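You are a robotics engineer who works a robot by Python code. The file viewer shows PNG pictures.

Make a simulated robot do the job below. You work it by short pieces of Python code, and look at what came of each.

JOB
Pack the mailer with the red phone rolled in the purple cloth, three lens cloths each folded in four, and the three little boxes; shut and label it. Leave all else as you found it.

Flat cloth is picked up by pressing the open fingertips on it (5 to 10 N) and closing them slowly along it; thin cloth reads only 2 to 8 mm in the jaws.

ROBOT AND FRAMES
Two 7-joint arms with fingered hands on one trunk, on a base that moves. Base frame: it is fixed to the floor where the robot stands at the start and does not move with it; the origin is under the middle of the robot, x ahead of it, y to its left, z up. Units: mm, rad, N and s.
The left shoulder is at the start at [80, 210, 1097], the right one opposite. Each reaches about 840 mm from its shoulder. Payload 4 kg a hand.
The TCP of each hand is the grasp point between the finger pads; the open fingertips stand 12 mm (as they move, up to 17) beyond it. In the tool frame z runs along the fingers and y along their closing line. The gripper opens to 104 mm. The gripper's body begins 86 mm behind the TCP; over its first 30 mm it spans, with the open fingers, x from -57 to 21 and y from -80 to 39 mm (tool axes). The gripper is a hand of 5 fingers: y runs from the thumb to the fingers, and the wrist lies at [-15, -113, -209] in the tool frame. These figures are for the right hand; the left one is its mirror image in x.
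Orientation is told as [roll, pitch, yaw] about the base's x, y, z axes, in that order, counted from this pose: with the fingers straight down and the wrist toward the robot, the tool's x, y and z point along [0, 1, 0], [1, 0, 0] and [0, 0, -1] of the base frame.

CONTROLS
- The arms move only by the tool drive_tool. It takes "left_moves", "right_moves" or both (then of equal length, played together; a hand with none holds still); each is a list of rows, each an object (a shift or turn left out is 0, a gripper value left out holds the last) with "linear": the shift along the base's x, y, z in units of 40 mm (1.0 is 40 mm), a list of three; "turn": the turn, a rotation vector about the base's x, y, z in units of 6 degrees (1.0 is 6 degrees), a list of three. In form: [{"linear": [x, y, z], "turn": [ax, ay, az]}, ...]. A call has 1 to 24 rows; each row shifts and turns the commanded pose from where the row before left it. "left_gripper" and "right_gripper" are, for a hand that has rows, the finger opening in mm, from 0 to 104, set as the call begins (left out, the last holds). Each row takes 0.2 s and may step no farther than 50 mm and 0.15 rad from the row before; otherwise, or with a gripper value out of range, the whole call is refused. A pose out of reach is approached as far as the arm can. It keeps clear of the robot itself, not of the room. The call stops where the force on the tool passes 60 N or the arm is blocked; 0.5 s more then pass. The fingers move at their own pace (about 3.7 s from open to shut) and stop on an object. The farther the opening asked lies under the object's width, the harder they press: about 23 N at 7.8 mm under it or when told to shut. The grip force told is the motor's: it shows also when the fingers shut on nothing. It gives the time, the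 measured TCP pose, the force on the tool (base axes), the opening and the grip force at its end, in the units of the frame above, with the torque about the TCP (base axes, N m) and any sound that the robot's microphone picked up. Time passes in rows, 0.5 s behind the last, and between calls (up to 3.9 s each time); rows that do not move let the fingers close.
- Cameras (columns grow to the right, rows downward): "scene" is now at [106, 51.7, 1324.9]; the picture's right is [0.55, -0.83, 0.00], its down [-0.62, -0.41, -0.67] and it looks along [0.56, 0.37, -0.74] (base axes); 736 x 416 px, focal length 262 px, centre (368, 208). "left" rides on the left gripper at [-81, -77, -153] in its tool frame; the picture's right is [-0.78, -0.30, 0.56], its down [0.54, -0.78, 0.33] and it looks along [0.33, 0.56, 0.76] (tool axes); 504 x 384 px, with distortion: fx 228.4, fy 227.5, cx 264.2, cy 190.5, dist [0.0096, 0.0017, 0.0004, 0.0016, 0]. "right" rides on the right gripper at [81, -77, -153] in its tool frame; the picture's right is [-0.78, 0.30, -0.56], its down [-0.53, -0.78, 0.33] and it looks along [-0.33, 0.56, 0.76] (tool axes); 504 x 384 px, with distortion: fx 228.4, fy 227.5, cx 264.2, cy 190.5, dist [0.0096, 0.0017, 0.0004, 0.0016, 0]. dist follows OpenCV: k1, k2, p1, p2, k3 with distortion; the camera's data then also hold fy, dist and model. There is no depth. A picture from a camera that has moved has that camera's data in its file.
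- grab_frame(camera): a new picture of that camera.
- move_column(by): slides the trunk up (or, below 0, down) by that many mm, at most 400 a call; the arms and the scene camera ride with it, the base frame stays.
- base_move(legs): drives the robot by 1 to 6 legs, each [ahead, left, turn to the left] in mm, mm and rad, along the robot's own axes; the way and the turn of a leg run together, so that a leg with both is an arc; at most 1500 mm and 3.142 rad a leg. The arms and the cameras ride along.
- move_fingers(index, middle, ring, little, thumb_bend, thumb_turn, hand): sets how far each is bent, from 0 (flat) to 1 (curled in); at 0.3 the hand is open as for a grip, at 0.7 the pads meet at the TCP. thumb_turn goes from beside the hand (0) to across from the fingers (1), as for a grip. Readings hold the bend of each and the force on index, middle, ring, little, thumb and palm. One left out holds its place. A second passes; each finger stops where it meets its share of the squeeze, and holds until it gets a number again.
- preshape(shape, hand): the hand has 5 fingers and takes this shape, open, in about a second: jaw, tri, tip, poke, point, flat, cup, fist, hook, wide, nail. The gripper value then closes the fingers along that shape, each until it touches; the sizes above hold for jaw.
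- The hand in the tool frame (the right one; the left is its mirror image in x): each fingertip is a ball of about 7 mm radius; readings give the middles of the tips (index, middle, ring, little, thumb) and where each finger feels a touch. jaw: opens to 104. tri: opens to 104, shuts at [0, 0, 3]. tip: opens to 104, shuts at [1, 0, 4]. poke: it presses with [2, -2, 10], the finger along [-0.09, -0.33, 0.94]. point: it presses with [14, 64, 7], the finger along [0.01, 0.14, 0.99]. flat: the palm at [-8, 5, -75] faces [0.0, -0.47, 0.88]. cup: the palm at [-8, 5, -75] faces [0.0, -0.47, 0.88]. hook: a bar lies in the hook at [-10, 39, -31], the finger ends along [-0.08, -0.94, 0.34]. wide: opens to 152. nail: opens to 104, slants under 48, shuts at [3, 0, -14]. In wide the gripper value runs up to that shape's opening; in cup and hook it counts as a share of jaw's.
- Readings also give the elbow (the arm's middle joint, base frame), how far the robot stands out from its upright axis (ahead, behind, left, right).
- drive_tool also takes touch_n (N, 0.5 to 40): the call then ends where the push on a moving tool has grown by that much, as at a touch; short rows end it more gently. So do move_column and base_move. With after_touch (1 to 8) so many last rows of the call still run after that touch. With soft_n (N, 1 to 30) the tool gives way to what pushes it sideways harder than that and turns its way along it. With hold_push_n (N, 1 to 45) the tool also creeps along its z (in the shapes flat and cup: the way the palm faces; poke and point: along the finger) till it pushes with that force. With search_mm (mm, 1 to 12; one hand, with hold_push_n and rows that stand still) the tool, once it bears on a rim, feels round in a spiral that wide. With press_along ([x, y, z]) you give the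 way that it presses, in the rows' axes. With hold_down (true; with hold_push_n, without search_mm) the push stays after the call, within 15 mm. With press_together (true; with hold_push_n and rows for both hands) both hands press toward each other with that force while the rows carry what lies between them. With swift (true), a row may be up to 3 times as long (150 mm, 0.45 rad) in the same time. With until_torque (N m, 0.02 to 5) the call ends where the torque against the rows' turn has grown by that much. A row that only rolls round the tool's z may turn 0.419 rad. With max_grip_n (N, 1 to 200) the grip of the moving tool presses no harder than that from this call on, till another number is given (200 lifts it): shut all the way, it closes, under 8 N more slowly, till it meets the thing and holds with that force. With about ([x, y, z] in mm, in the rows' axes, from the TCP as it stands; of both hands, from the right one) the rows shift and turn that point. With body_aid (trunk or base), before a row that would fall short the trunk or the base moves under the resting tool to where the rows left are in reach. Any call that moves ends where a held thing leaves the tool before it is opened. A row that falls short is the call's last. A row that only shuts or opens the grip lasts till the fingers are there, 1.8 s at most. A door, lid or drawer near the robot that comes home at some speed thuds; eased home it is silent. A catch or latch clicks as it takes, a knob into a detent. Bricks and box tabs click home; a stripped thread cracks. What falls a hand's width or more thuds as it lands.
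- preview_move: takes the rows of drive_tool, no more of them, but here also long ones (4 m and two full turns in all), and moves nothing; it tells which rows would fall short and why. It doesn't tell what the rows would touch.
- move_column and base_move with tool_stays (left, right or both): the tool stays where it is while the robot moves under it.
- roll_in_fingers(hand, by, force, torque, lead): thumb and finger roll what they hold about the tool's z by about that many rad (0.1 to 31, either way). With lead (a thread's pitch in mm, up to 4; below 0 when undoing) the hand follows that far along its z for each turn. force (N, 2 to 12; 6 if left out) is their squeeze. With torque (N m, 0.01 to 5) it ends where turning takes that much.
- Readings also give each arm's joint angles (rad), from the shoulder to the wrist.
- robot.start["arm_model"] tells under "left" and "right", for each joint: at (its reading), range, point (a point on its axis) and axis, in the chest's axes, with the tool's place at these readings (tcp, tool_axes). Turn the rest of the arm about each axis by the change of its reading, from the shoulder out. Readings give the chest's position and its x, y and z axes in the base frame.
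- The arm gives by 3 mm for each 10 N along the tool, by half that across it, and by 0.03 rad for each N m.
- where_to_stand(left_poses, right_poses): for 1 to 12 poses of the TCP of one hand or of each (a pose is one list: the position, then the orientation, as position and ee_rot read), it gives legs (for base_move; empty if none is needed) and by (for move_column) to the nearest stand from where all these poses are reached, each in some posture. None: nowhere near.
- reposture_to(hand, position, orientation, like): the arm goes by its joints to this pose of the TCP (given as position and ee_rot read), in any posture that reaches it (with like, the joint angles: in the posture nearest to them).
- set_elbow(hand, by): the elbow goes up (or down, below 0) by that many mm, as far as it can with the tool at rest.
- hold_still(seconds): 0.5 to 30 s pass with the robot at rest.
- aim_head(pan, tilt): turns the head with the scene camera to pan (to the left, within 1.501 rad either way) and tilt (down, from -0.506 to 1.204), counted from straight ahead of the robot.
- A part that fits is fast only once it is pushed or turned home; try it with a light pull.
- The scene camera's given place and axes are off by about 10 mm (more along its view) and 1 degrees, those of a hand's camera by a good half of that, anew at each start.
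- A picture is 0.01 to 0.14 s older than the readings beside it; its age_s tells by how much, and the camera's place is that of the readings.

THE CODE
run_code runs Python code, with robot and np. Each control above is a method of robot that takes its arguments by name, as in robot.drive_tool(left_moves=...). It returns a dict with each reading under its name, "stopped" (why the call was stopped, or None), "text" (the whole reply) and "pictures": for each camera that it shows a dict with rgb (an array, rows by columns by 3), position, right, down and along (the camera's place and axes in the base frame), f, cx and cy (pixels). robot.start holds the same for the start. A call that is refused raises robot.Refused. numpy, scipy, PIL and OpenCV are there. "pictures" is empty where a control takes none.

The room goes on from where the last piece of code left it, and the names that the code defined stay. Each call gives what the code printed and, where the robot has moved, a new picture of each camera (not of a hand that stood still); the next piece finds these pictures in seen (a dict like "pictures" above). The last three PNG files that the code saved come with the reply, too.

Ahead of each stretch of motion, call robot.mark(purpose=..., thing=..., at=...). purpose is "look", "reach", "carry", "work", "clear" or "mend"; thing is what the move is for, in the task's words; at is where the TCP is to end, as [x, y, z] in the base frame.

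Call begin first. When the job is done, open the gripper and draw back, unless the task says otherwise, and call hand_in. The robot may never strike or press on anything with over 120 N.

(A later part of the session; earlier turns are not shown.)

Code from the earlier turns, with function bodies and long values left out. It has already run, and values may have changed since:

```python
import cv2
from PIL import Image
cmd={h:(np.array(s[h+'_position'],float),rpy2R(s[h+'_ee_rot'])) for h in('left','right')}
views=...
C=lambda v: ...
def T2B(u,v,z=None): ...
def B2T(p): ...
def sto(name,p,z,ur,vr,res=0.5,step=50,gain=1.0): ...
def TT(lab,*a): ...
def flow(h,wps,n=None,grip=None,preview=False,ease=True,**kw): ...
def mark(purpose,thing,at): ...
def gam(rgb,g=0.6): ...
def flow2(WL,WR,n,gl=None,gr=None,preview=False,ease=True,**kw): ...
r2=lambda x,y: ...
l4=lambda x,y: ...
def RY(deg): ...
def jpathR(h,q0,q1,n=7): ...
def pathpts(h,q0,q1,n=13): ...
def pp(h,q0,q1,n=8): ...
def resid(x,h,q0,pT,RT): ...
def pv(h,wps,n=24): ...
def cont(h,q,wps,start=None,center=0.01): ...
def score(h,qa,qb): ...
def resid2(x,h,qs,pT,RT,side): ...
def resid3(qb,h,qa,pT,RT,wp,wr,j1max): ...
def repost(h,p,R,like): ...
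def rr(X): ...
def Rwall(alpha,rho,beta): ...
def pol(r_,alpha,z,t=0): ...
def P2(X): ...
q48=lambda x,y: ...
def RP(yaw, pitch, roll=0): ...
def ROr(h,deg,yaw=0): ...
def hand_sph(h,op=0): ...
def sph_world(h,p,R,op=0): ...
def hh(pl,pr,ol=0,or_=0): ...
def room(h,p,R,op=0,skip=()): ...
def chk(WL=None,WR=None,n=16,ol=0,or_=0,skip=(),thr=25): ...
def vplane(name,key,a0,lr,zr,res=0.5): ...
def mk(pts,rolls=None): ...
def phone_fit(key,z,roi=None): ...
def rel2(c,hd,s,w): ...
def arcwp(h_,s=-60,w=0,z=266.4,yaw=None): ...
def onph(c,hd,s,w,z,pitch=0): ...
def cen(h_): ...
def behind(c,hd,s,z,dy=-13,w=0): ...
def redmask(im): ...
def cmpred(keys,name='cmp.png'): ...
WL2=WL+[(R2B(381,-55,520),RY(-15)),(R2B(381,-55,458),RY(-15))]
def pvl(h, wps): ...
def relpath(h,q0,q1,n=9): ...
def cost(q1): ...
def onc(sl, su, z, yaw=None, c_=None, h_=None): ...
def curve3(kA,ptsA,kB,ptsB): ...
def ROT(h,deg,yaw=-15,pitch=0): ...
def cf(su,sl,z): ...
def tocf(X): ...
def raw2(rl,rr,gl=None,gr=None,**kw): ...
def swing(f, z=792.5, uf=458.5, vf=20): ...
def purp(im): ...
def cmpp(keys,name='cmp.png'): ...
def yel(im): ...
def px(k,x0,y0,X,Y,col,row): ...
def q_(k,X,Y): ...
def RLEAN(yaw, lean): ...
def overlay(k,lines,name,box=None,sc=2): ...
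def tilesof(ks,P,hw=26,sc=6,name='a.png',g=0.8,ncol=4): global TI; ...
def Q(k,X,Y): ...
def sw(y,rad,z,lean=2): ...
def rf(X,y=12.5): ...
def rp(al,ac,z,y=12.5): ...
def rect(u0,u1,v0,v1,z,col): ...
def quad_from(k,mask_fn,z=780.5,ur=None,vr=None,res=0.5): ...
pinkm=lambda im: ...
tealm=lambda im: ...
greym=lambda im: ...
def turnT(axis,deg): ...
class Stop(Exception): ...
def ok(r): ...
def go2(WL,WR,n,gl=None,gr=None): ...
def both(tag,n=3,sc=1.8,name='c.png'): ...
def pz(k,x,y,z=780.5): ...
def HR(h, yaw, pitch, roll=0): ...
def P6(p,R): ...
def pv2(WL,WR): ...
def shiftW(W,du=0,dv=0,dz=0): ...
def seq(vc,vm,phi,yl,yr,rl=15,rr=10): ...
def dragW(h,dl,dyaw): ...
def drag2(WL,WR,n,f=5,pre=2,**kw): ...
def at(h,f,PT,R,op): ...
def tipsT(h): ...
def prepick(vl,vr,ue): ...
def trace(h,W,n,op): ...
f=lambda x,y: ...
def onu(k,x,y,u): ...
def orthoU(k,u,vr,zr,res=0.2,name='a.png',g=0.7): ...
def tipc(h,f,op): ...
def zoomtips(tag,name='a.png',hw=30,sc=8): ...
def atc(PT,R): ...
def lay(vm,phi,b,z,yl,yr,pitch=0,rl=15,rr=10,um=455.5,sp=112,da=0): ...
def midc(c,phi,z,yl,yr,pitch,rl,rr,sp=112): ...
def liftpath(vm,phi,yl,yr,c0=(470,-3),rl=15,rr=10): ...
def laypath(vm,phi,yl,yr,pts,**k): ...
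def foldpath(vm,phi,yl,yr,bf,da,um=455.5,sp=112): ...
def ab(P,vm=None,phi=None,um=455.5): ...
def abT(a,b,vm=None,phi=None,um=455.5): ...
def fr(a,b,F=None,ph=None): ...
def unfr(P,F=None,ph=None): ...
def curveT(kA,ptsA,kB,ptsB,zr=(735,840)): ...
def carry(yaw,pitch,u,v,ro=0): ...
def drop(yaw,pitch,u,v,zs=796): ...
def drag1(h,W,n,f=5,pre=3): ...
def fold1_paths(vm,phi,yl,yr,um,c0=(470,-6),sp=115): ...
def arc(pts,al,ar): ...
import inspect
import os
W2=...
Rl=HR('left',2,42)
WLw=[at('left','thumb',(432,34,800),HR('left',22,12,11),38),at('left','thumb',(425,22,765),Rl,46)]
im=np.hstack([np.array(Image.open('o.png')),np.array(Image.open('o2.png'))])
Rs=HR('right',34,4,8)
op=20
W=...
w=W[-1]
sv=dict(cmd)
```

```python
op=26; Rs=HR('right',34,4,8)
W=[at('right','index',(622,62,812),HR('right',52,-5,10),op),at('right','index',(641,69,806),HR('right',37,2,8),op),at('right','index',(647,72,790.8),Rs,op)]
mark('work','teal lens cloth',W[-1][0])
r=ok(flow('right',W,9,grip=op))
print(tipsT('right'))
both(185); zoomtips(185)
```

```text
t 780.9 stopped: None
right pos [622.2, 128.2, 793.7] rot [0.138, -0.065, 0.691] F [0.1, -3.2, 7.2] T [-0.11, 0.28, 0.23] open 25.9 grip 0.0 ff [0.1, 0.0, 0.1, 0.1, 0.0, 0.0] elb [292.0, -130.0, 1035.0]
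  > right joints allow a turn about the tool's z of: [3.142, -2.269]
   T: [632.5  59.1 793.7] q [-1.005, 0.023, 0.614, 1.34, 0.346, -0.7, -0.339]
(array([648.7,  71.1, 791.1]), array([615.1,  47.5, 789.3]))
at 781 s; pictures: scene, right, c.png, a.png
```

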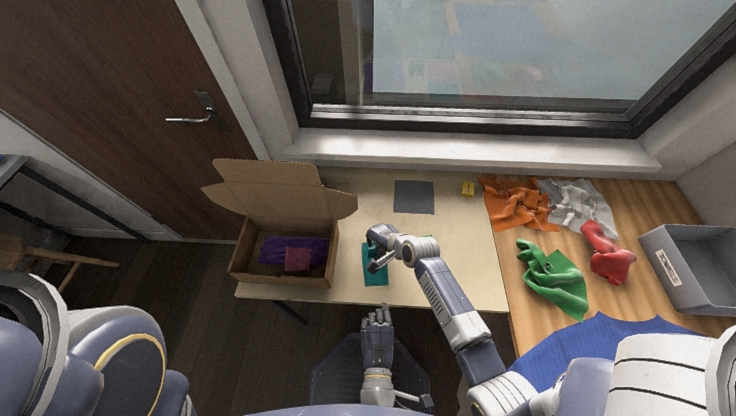

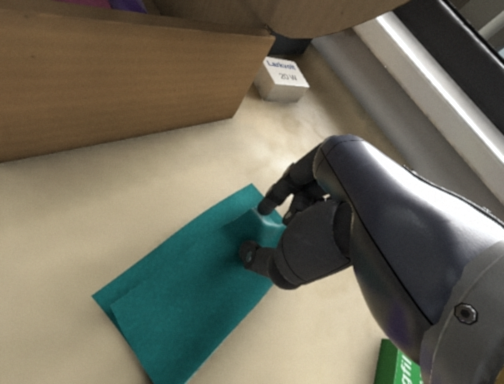

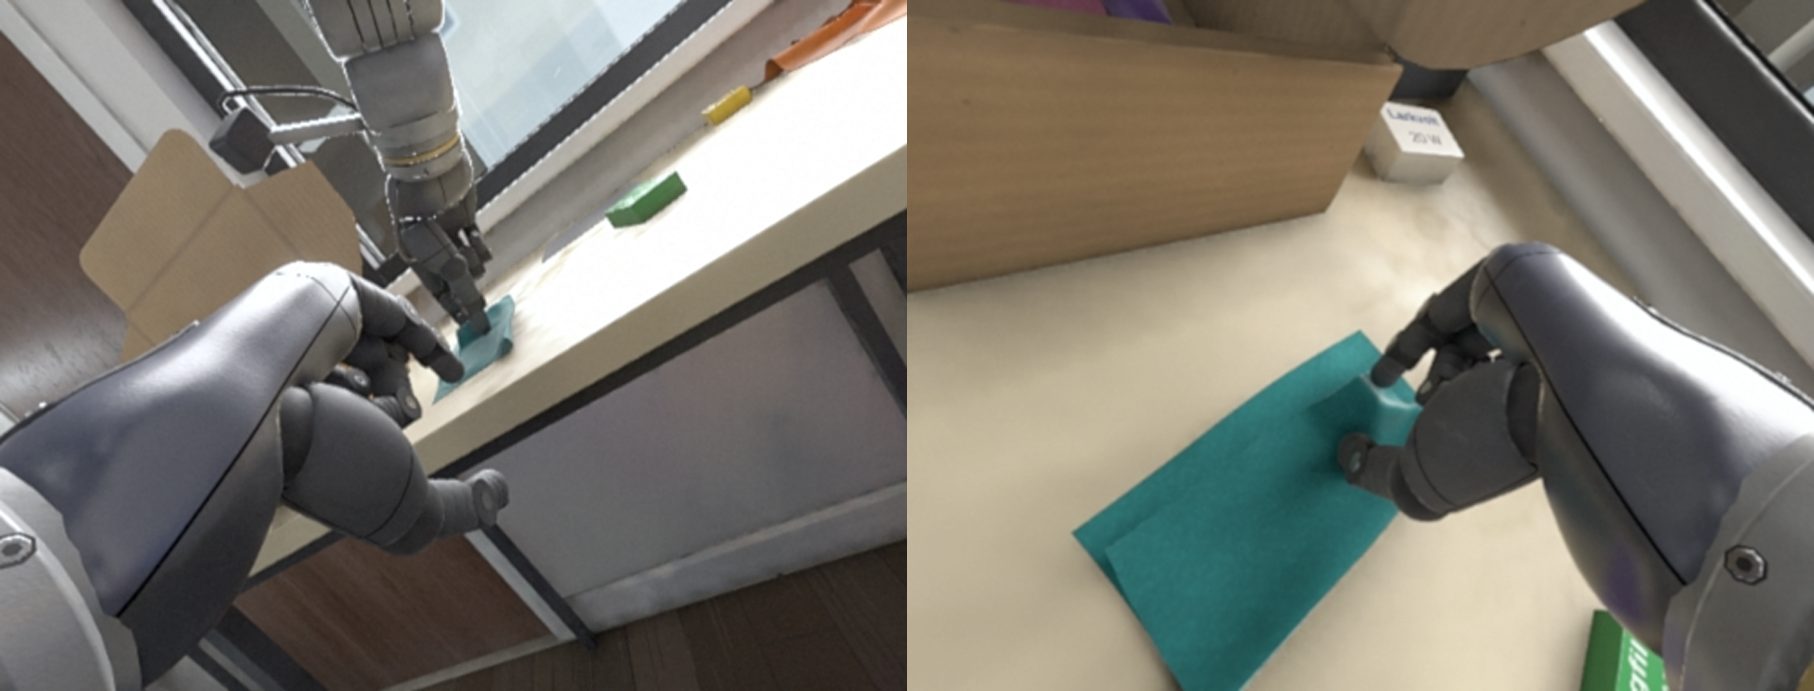

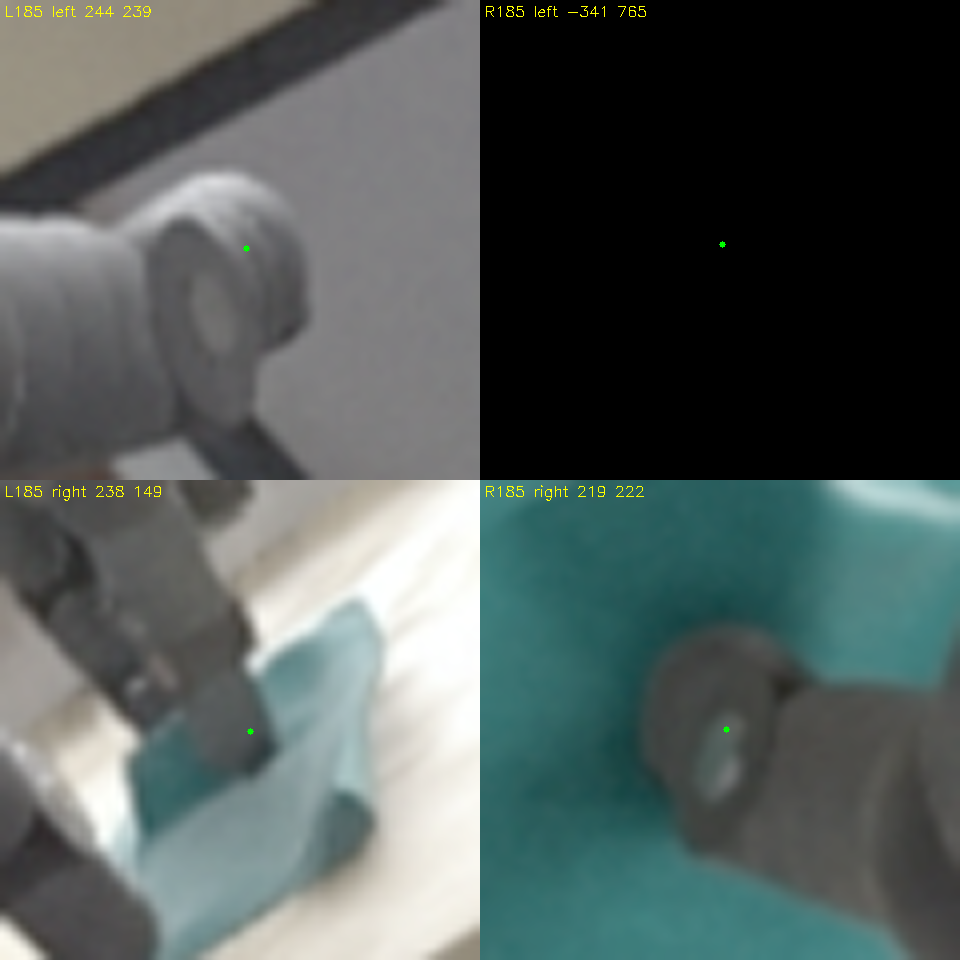

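```python
p,R=cmd['right']
R2=HR('right',34,2.2,8)
w=at('right','thumb',(604,46,788.8),R2,46); print(B2T(w[0]+R2@tipc('right','index',46)))
r=ok(flow('right',[w],4,grip=46))
print(tipsT('right'))
both(186)
sto('o.png',C('R186'),782,(480,680),(-40,120),res=0.25,step=20)
```

```text
[654.3  80.2 790.7]
t 783.0 stopped: None
right pos [621.5, 131.0, 793.8] rot [0.136, -0.035, 0.696] F [-1.8, -1.8, 7.6] T [-0.26, 0.01, -0.03] open 49.6 grip 0.2 ff [0.0, 0.0, 0.1, 0.0, 0.0, 0.1] elb [295.0, -123.0, 1035.0]
  > right joints allow a turn about the tool's z of: [2.793, -2.094]
   T: [632.1  62.  793.8] q [-1.0, 0.047, 0.614, 1.335, 0.312, -0.744, -0.325]
(array([657.2,  79. , 790.6]), array([602.7,  41.7, 788.7]))
at 783 s; pictures: scene, right, c.png, o.png
```

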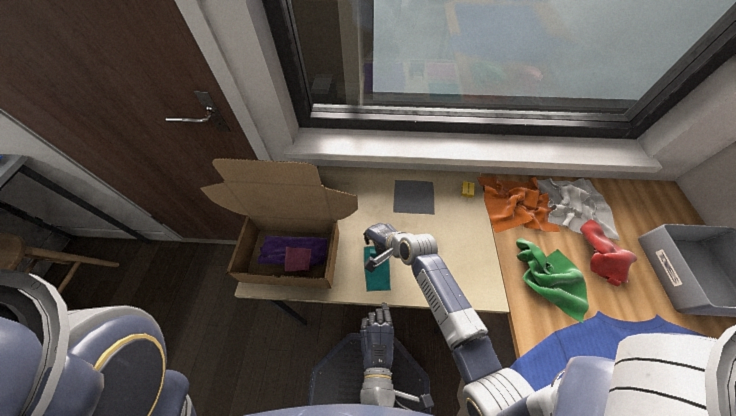

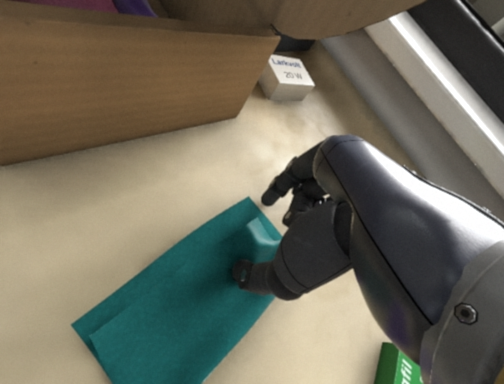

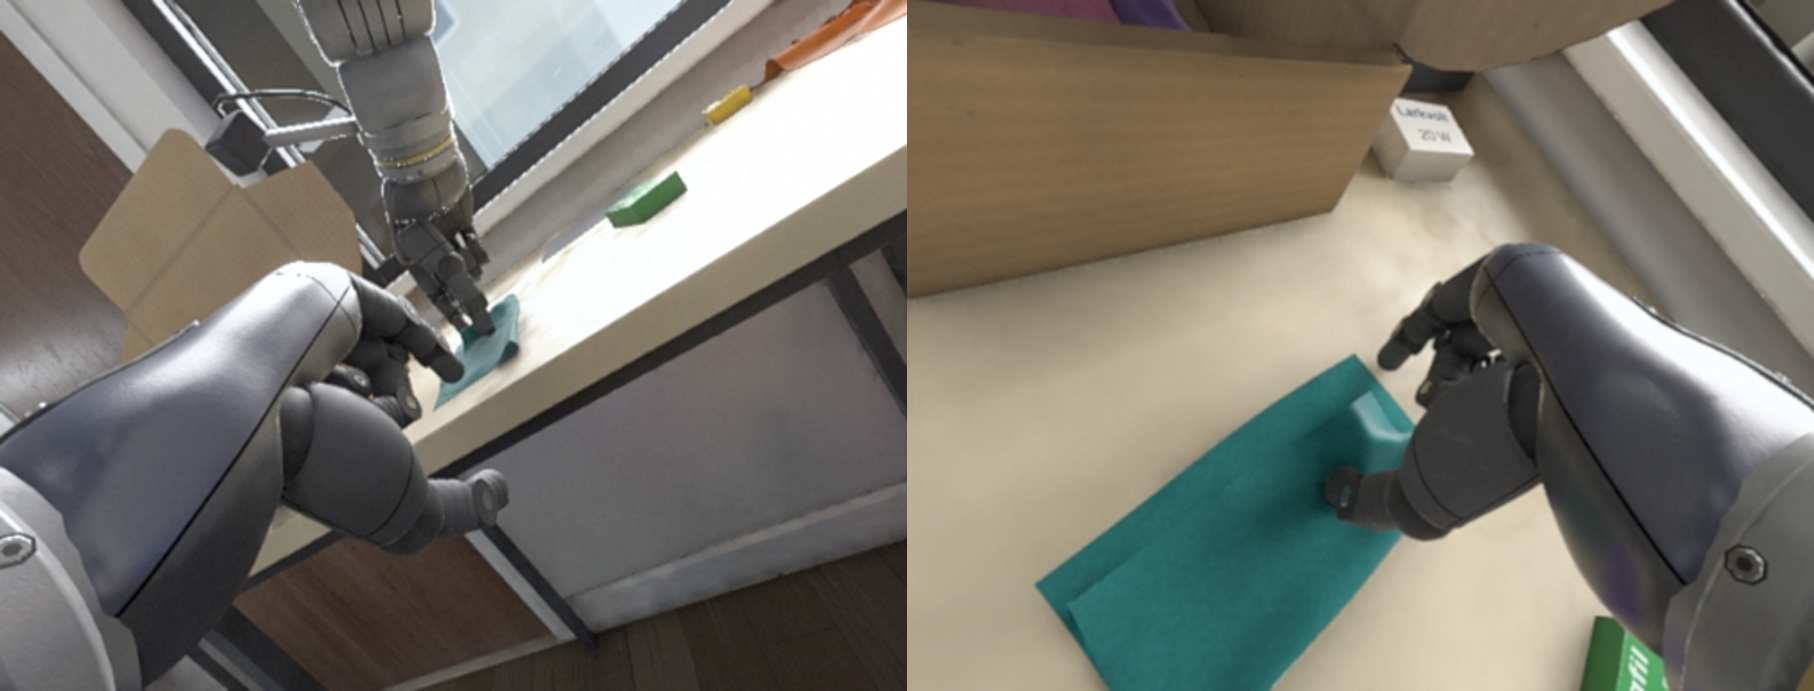

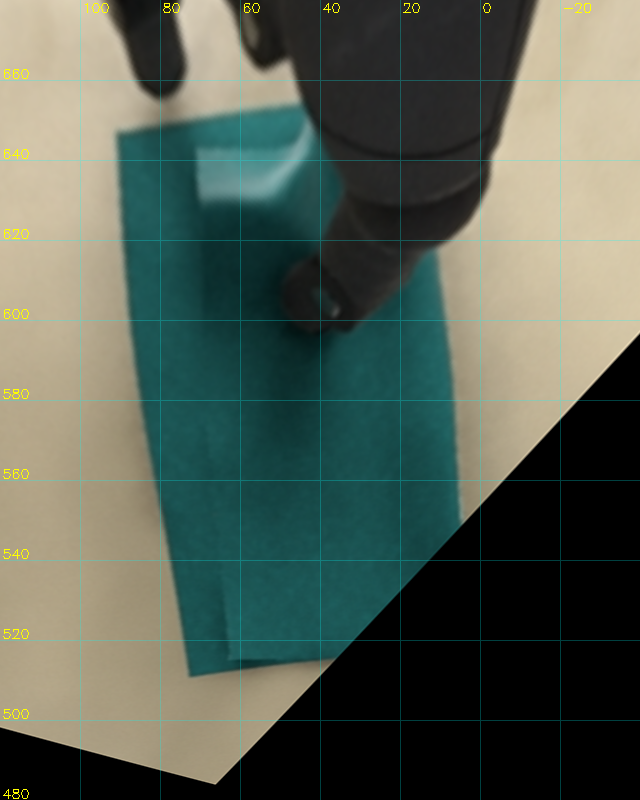

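```python
op=28; Rs=HR('right',44,1.6,8)
p,R=cmd['right']
W=[(p+T2B(-3,-2,11),R),at('right','index',(628,62,803),HR('right',41,2,8),32),at('right','index',(626,61,790.0),Rs,op)]
for w in W: print(B2T(w[0]),B2T(w[0]+w[1]@tipc('right','thumb',op)))
mark('work','teal lens cloth',W[-1][0])
r=ok(flow('right',W,7,grip=op))
print(tipsT('right'))
both(187)
sto('o.png',C('R187'),782,(480,680),(-40,120),res=0.25,step=20)
```

```text
[626.9  60.1 804.4] [608.5  49.  800.1]
[611.3  45.5 806. ] [594.3  32.3 801.9]
[611.6  45.1 793.2] [595.4  30.9 789.2]
t 784.8 stopped: None
right pos [605.0, 112.3, 793.2] rot [0.138, -0.031, 0.874] F [-1.0, 0.0, 6.5] T [-0.45, 0.08, 0.04] open 28.8 grip 0.1 ff [0.0, 0.1, 0.0, 0.1, 0.1, 0.0] elb [290.0, -132.0, 1035.0]
  > right joints allow a turn about the tool's z of: [3.316, -2.443]
   T: [613.7  45.2 793.2] q [-0.956, 0.01, 0.639, 1.361, 0.504, -0.846, -0.641]
(array([628.2,  59.9, 789.7]), array([597.5,  30.1, 789.2]))
at 785 s; pictures: scene, right, c.png, o.png
```

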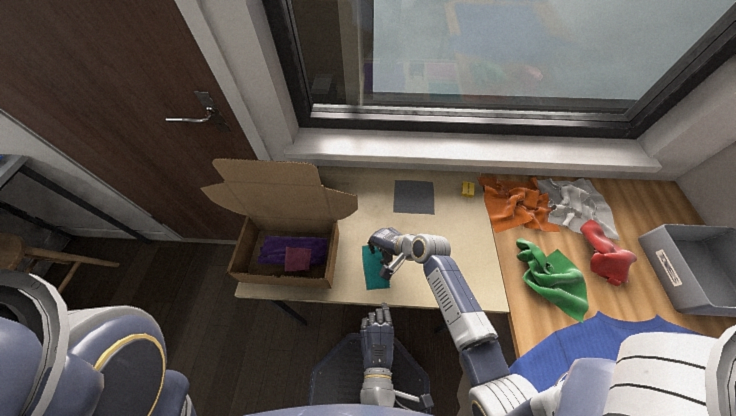

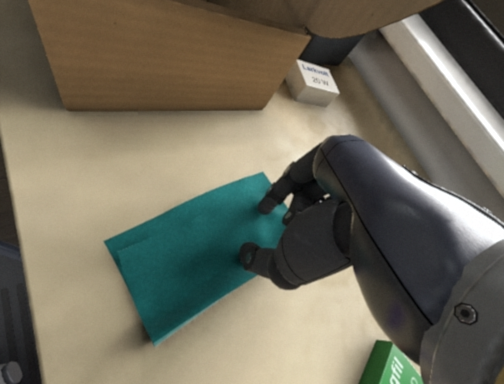

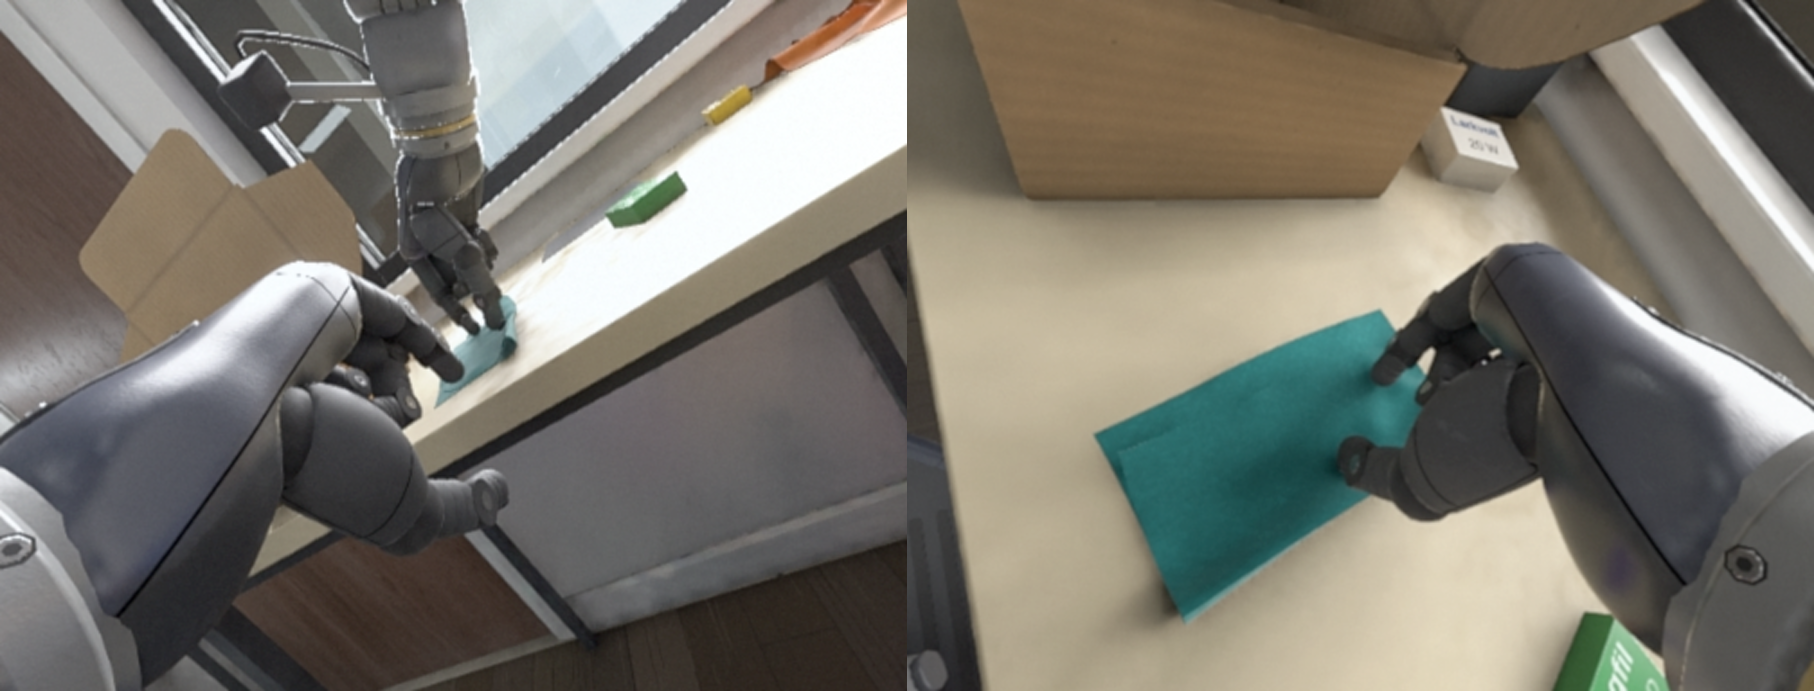

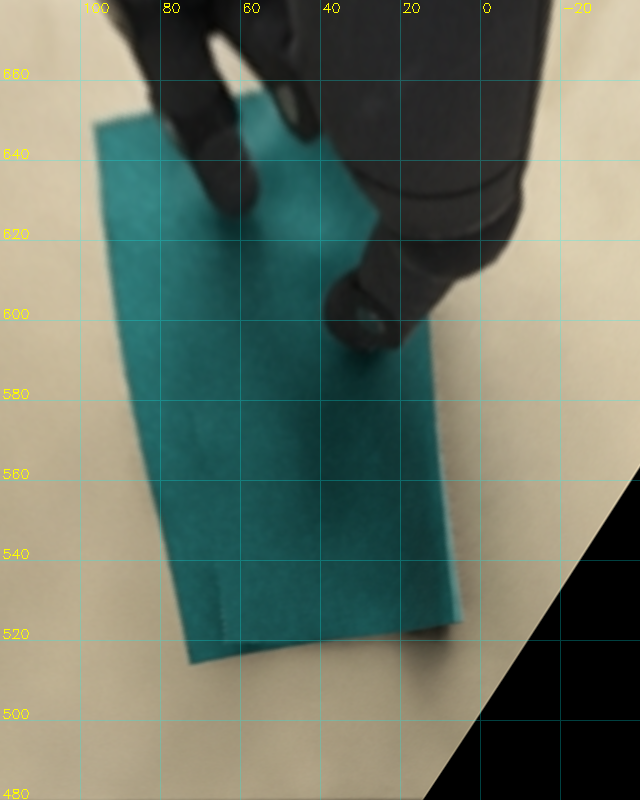

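```python
R3=HR('right',36,1.6,8)
W=[at('right','thumb',(562,21,788.8),HR('right',40,1.6,8),38),at('right','thumb',(526,11,788.8),R3,40)]
for w in W: print(B2T(w[0]),B2T(w[0]+w[1]@tipc('right','index',40)))
chk(None,W,10,46,40)
if flow('right',W,10,preview=True):
    mark('work','teal lens cloth',W[-1][0])
    r=ok(flow('right',W,10,grip=40))
    print(tipsT('right'))
    both(188)
    sto('o.png',C('R188'),782,(420,620),(-50,110),res=0.25,step=20)
```

```text
[583.   37.2 792.9] [603.1  55.9 789.9]
[548.9  26.3 793. ] [570.2  43.5 789.9]
hand-hand min (32, 6, 21) row 10 | tcp dist [168, 157, 142, 127, 112, 104]
   left {'table': ((19, 0), 0)}
   right {'table': ((1, 1), 0)}
10 rows, max step 8 mm 0.018 rad: every row is in reach
t 787.2 stopped: None
right pos [545.5, 87.1, 793.5] rot [0.14, -0.028, 0.738] F [0.0, 1.5, 4.3] T [-0.21, 0.03, -0.03] open 38.9 grip 0.1 ff [0.0, 0.0, 0.0, 0.1, 0.0, 0.0] elb [255.0, -209.0, 1051.0]
  > right joints allow a turn about the tool's z of: [3.142, -2.793]
   T: [551.8  26.7 793.5] q [-0.986, -0.269, 0.421, 1.566, 0.37, -0.667, -0.178]
(array([573.3,  43.2, 789.8]), array([530.4,  11.9, 789.6]))
at 787 s; pictures: scene, right, c.png, o.png
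```

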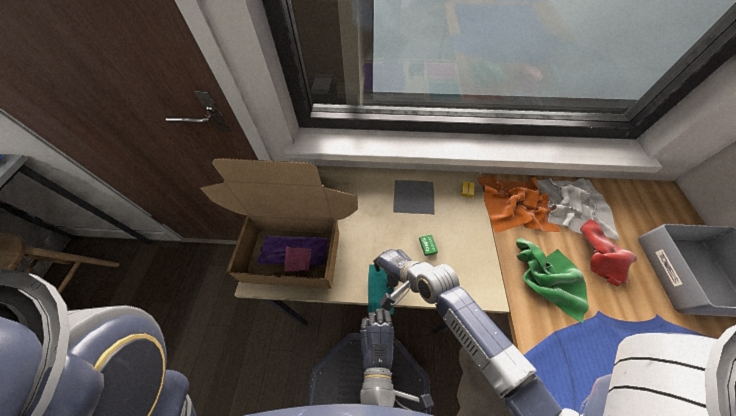

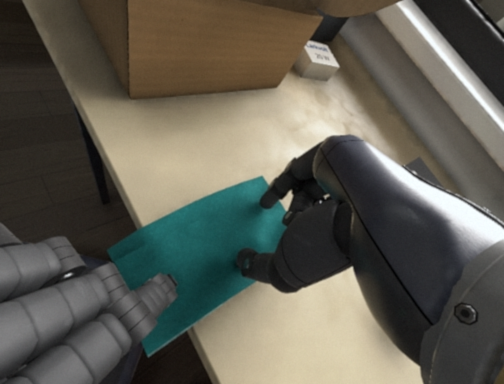

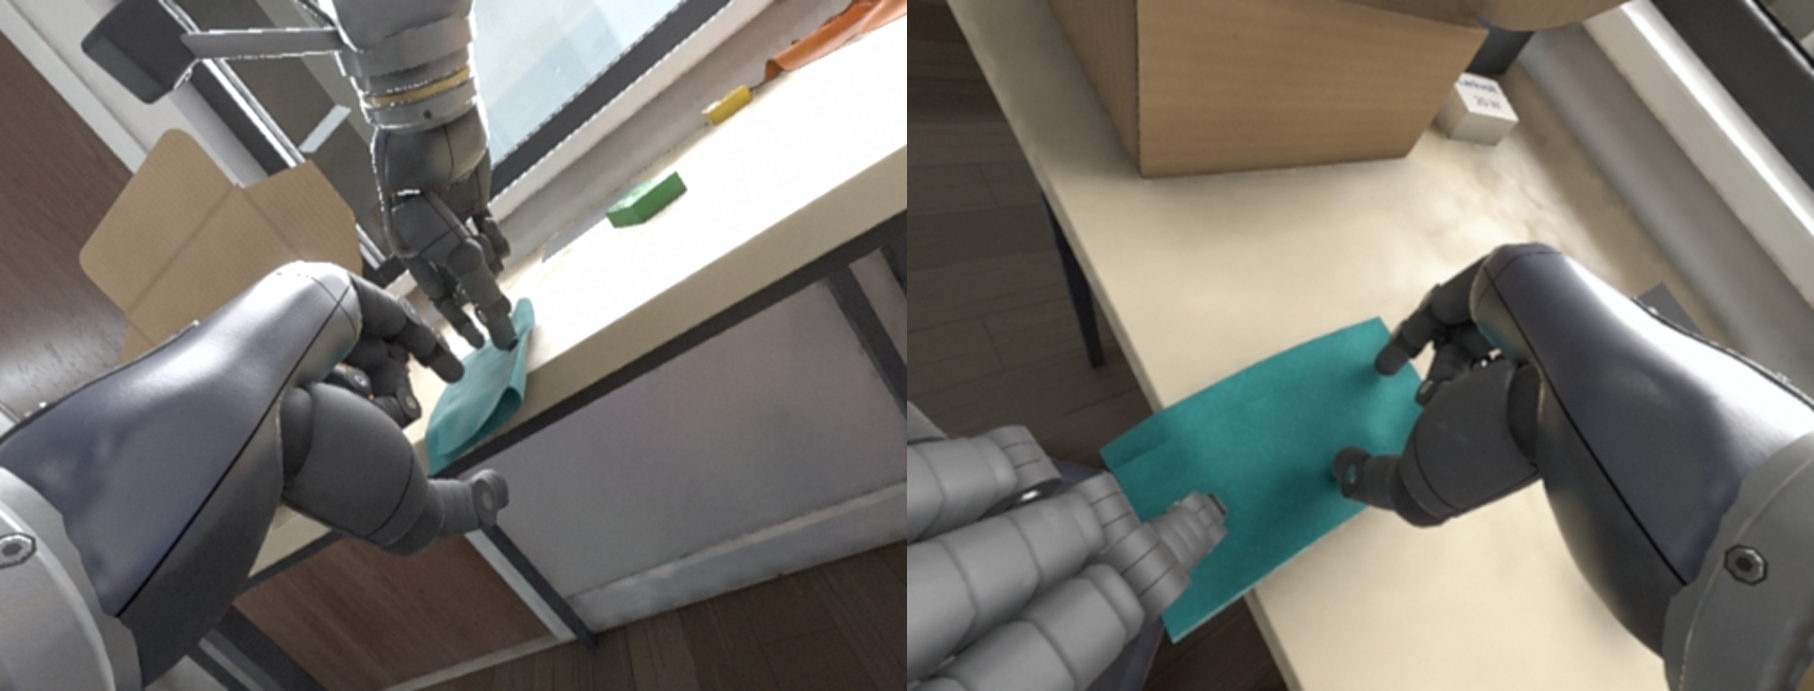

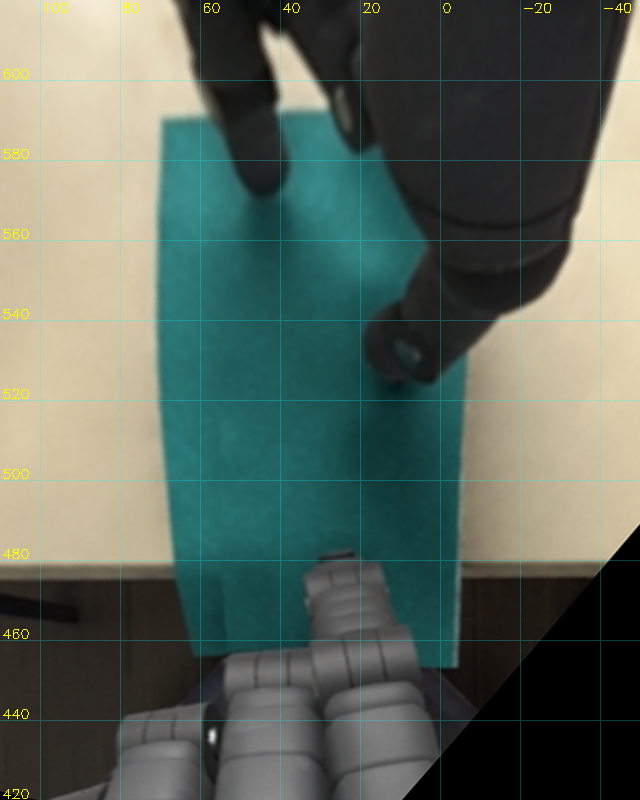

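```python
print(TT('L188',*f(433,470),'R188',*f(1102-907,452)) if False else '')
a=views['L188'][1]['rgb'][190:280,215:315]; b=views['R188'][1]['rgb'][220:370,90:210]
A=cv2.resize(gam(a,0.8),None,fx=9,fy=9,interpolation=cv2.INTER_CUBIC); B=cv2.resize(gam(b,0.8),None,fx=5.4,fy=5.4,interpolation=cv2.INTER_CUBIC)
Image.fromarray(np.hstack([A,B])).save('z.png')
```

```text
at 787 s; pictures: z.png
```

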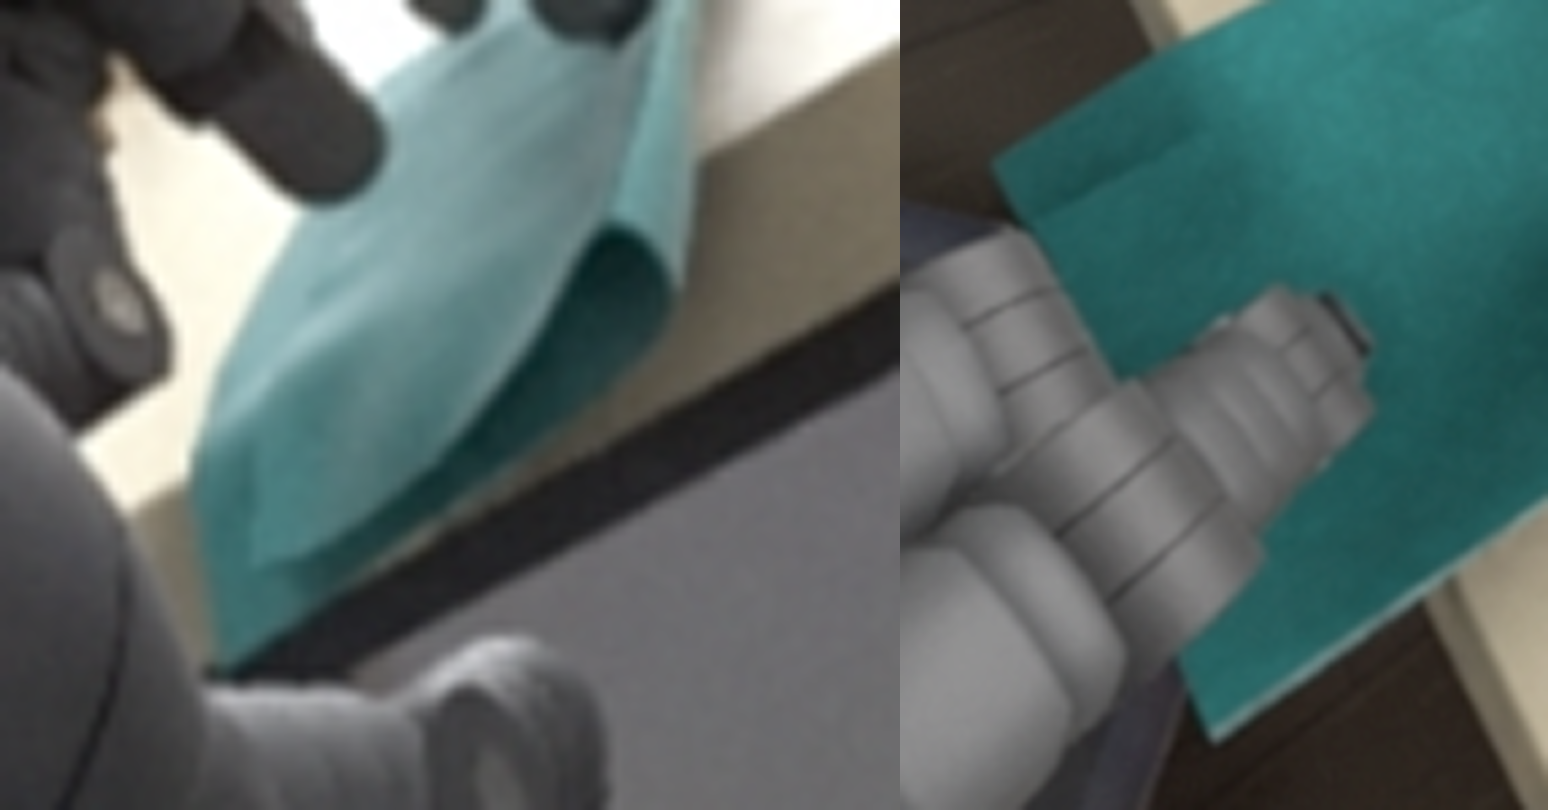

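```python
l=lambda x,y:(215+(x+.5)/9-.5,190+(y+.5)/9-.5); r_=lambda x,y:(90+(x-900+.5)/5.4-.5,220+(y+.5)/5.4-.5)
TT('free corner',('L188',*l(222,668)),('R188',*r_(995,162)))
TT('top corner',('L188',*l(255,566)),('R188',*r_(1030,225)))
TT('crease end',('L188',*l(672,290)),('R188',*r_(1213,742)))
for uu in (452,456): print([B2T(onu(C('L188'),*l(x,y),uu)) for x,y in ((430,530),(560,440),(440,470))] if True else 0)
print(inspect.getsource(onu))
```

```text
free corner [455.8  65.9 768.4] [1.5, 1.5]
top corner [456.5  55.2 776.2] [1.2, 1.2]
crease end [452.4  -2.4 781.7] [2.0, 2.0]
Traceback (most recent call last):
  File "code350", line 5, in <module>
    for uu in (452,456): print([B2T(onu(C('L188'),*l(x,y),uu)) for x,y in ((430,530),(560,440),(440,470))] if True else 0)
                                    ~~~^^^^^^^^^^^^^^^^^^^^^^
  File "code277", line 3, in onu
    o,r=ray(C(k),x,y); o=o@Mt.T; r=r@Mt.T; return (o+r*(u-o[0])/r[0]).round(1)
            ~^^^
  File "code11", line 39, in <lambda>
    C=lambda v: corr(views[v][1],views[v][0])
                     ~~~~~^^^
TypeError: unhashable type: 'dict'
at 787 s; pictures: none, as the robot has not moved
```

```python
vS=26; Rl=HR('left',2,42); Rp=HR('right',36,-5,34)
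p,R=cmd['right']
WR=[(p+T2B(0,-2,12),R),at('right','index',(535,-15,812),HR('right',36,-3,22),34),at('right','index',(500,-32,806),Rp,30)]
WL=[at('left','thumb',(432,24,759),Rl,46),at('left','thumb',(446,vS,754),Rl,46)]
chk(WL,WR,10,46,30); print(pv2(WL,WR))
sv=dict(cmd); cmd['left']=WL[-1]; cmd['right']=WR[-1]
WL2=[at('left','thumb',(466,vS,754.5),Rl,46),at('left','thumb',(468,vS,762),Rl,46),at('left','thumb',(466.5,vS,777),Rl,46)]
chk(WL2,None,8,46,30)
cmd.update(sv)
print(B2T(WR[-1][0]+Rp@tipc('right','thumb',30)))
```

```text
hand-hand min (32, 6, 21) row 0 | tcp dist [104, 101, 93, 91, 87, 84]
   left {'table': ((7, 0), 8)}
   right {'table': ((1, 1), 0)}
Traceback (most recent call last):
  File "code351", line 5, in <module>
    chk(WL,WR,10,46,30); print(pv2(WL,WR))
                               ~~~^^^^^^^
  File "code268", line 9, in pv2
    t=robot.preview_move(left_moves=rl,right_moves=rr)['text']
      ~~~~~~~~~~~~~~~~~~^^^^^^^^^^^^^^^^^^^^^^^^^^^^^^
Refused: give rows for one hand, or as many for the one as for the other
at 787 s; pictures: none, as the robot has not moved
```

```python
flow2(WL,WR,9,preview=True)
sv=dict(cmd); cmd['left']=WL[-1]; cmd['right']=WR[-1]
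WL2=[at('left','thumb',(466,vS,754.5),Rl,46),at('left','thumb',(468,vS,762),Rl,46),at('left','thumb',(466.5,vS,777),Rl,46)]
chk(WL2,None,8,46,30)
cmd.update(sv)
print(B2T(WR[-1][0]+Rp@tipc('right','thumb',30)))
import glob
print(len(glob.glob('/workdir/runs/start0/*')))
```

```text
max step 21 mm 0.066 rad: every row is in reach
hand-hand min (28, 6, 6) row 5 | tcp dist [84, 83, 82, 78, 76]
   left {'table': ((2, 4), 5)}
   right {'table': ((6, 2), 0)}
[465.5 -60.6 809.4]
17
at 787 s; pictures: scene
```

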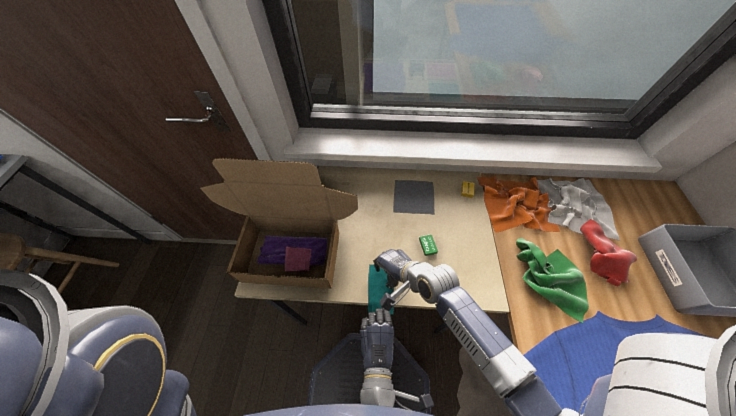

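```python
mark('reach','teal lens cloth',WL2[-1][0])
r=ok(flow2(WL,WR,9,gr=30))
r=ok(flow('left',WL2,7))
print(tipsT('left'))
both(189)
sto('o.png',C('R189'),782,(420,620),(-50,110),res=0.25,step=20)
```

```text
t 790.1 stopped: None
left pos [460.1, 78.6, 777.6] rot [-0.007, -0.738, 0.152] F [-0.1, -1.6, -1.5] T [0.03, -0.49, 0.34] open 45.8 grip 0.0 ff [0.0, 0.0, 0.1, 0.0, 0.0, 0.0] elb [165.0, 281.0, 1049.0]
right pos [489.0, 5.1, 808.4] rot [0.592, 0.072, 0.784] F [0.0, -1.4, 1.1] T [-0.13, 0.3, 0.18] open 30.4 grip 0.1 ff [0.1, 0.0, 0.1, 0.0, 0.0, 0.0] elb [234.0, -246.0, 1069.0]
  > left joints allow a turn about the tool's z of: [1.92, -0.698]
  > right joints allow a turn about the tool's z of: [2.269, -0.873]
   left T: [465.9  27.6 777.6] q [0.199, -0.298, -1.333, 0.841, -1.927, -1.351, 2.32]
   right T: [486.6 -48.6 808.4] q [-1.009, -0.435, 0.766, 1.52, 1.178, -1.04, -0.661]
t 791.8 stopped: None
left pos [480.6, 81.2, 799.7] rot [-0.007, -0.738, 0.15] F [1.9, -0.4, -0.3] T [0.09, -0.31, -0.02] open 45.8 grip 0.0 ff [0.1, 0.0, 0.0, 0.0, 0.0, 0.0] elb [163.0, 293.0, 1050.0]
  > left joints allow a turn about the tool's z of: [1.92, -0.873]
   T: [486.6  28.  799.7] q [0.056, -0.295, -1.178, 0.986, -1.902, -1.29, 2.224]
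(array([511.7,  28.2, 817. ]), array([466. ,  26.9, 777.4]))
at 792 s; pictures: scene, right, left, c.png, o.png
```

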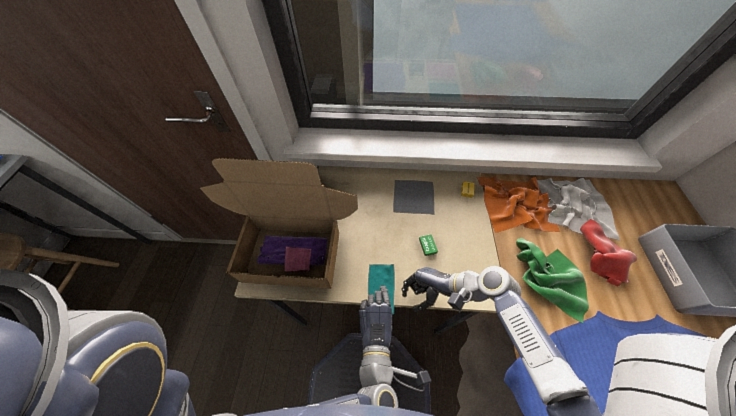

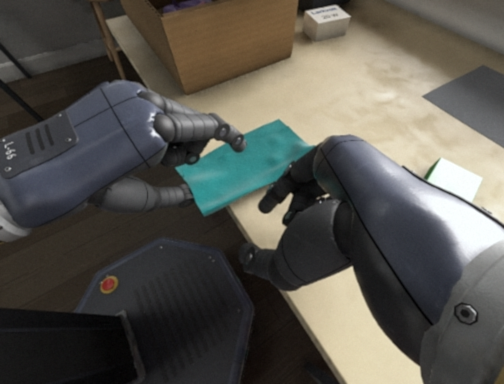

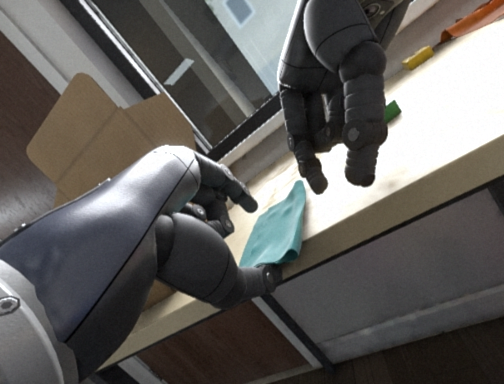

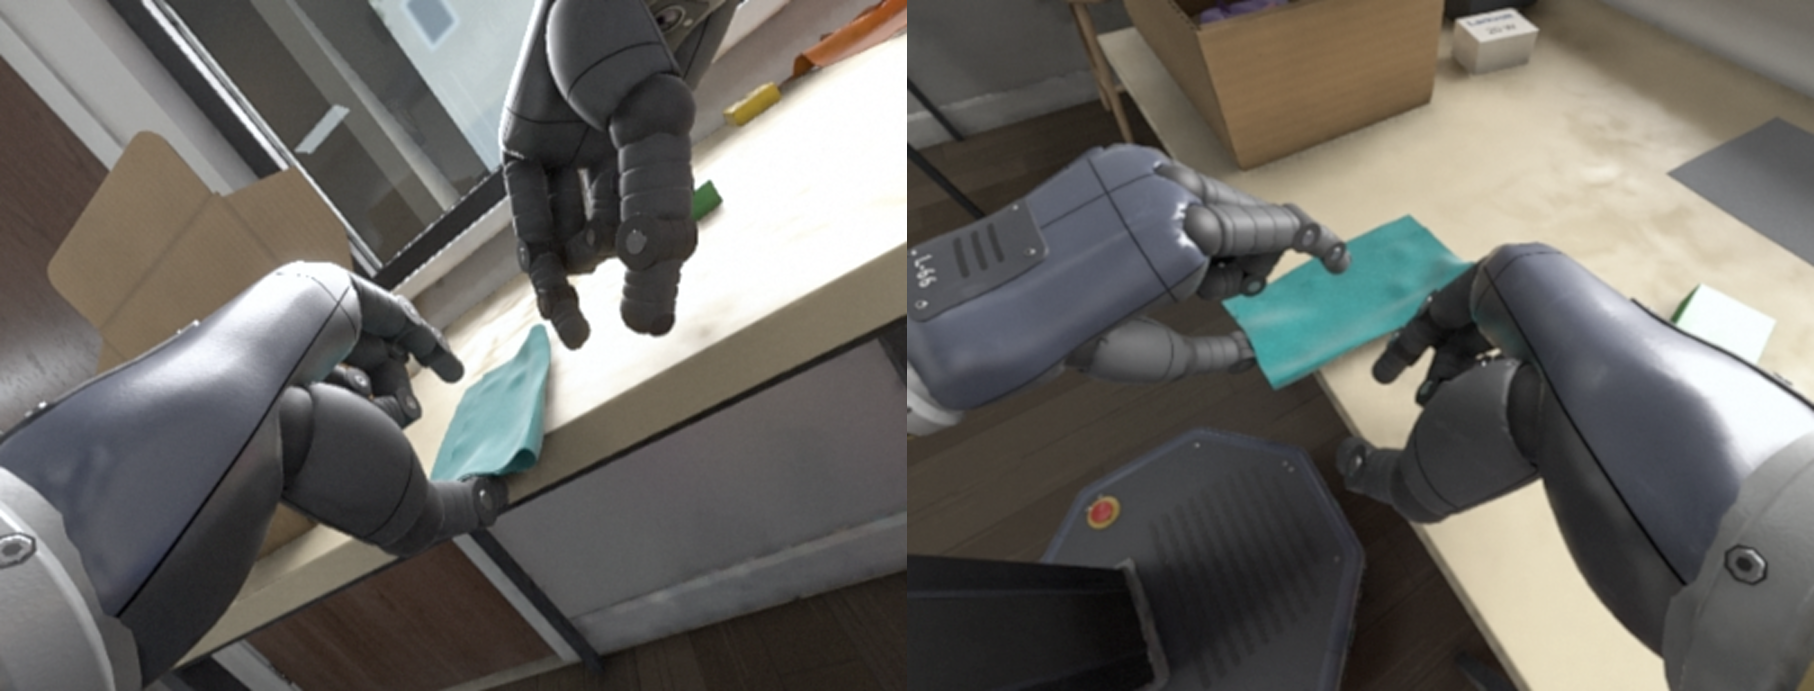

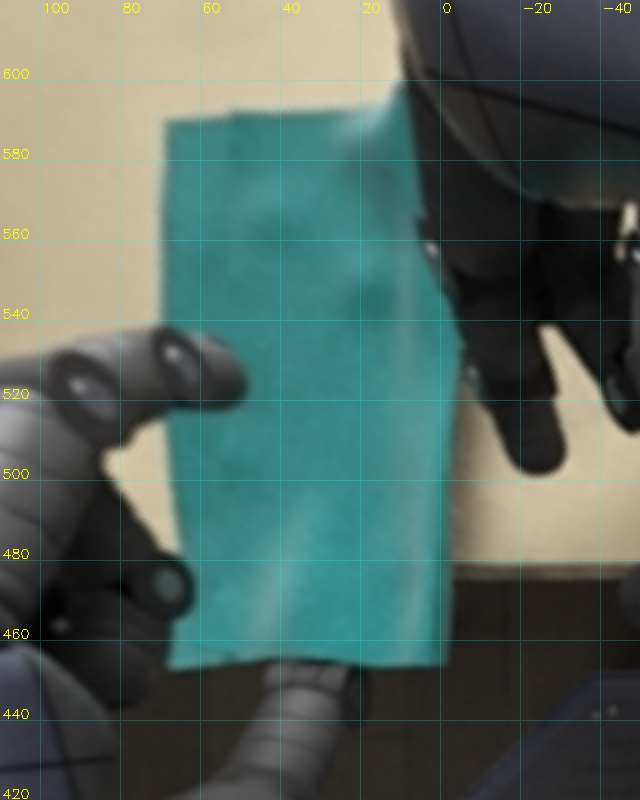

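```python
W=[at('left','thumb',(468,vS,778.5),Rl,34.5),at('left','thumb',(468.5,vS,779),Rl,23),at('left','thumb',(468.5,vS,779),Rl,11.5),at('left','thumb',(468.5,vS,779),Rl,0)]
mark('reach','teal lens cloth',W[-1][0])
r=ok(flow('left',W,9,grip=0,ease=False,max_grip_n=12))
print(tipsT('left'))
both(190)
sto('o.png',C('R190'),782,(420,620),(-50,110),res=0.25,step=20)
```

```text
t 794.2 stopped: None
left pos [466.1, 78.7, 787.8] rot [-0.009, -0.74, 0.152] F [-1.3, -2.4, 2.7] T [0.17, -0.23, 0.4] open 0.0 grip 0.1 ff [0.0, 0.0, 0.0, 0.0, 0.0, 0.0] elb [165.0, 288.0, 1049.0]
  > left joints allow a turn about the tool's z of: [1.92, -0.698]
   T: [471.9  27.1 787.8] q [0.127, -0.293, -1.276, 0.904, -1.904, -1.339, 2.278]
(array([478.3,  25.5, 787.7]), array([467.2,  27. , 778.4]))
at 795 s; pictures: scene, left, c.png, o.png
```

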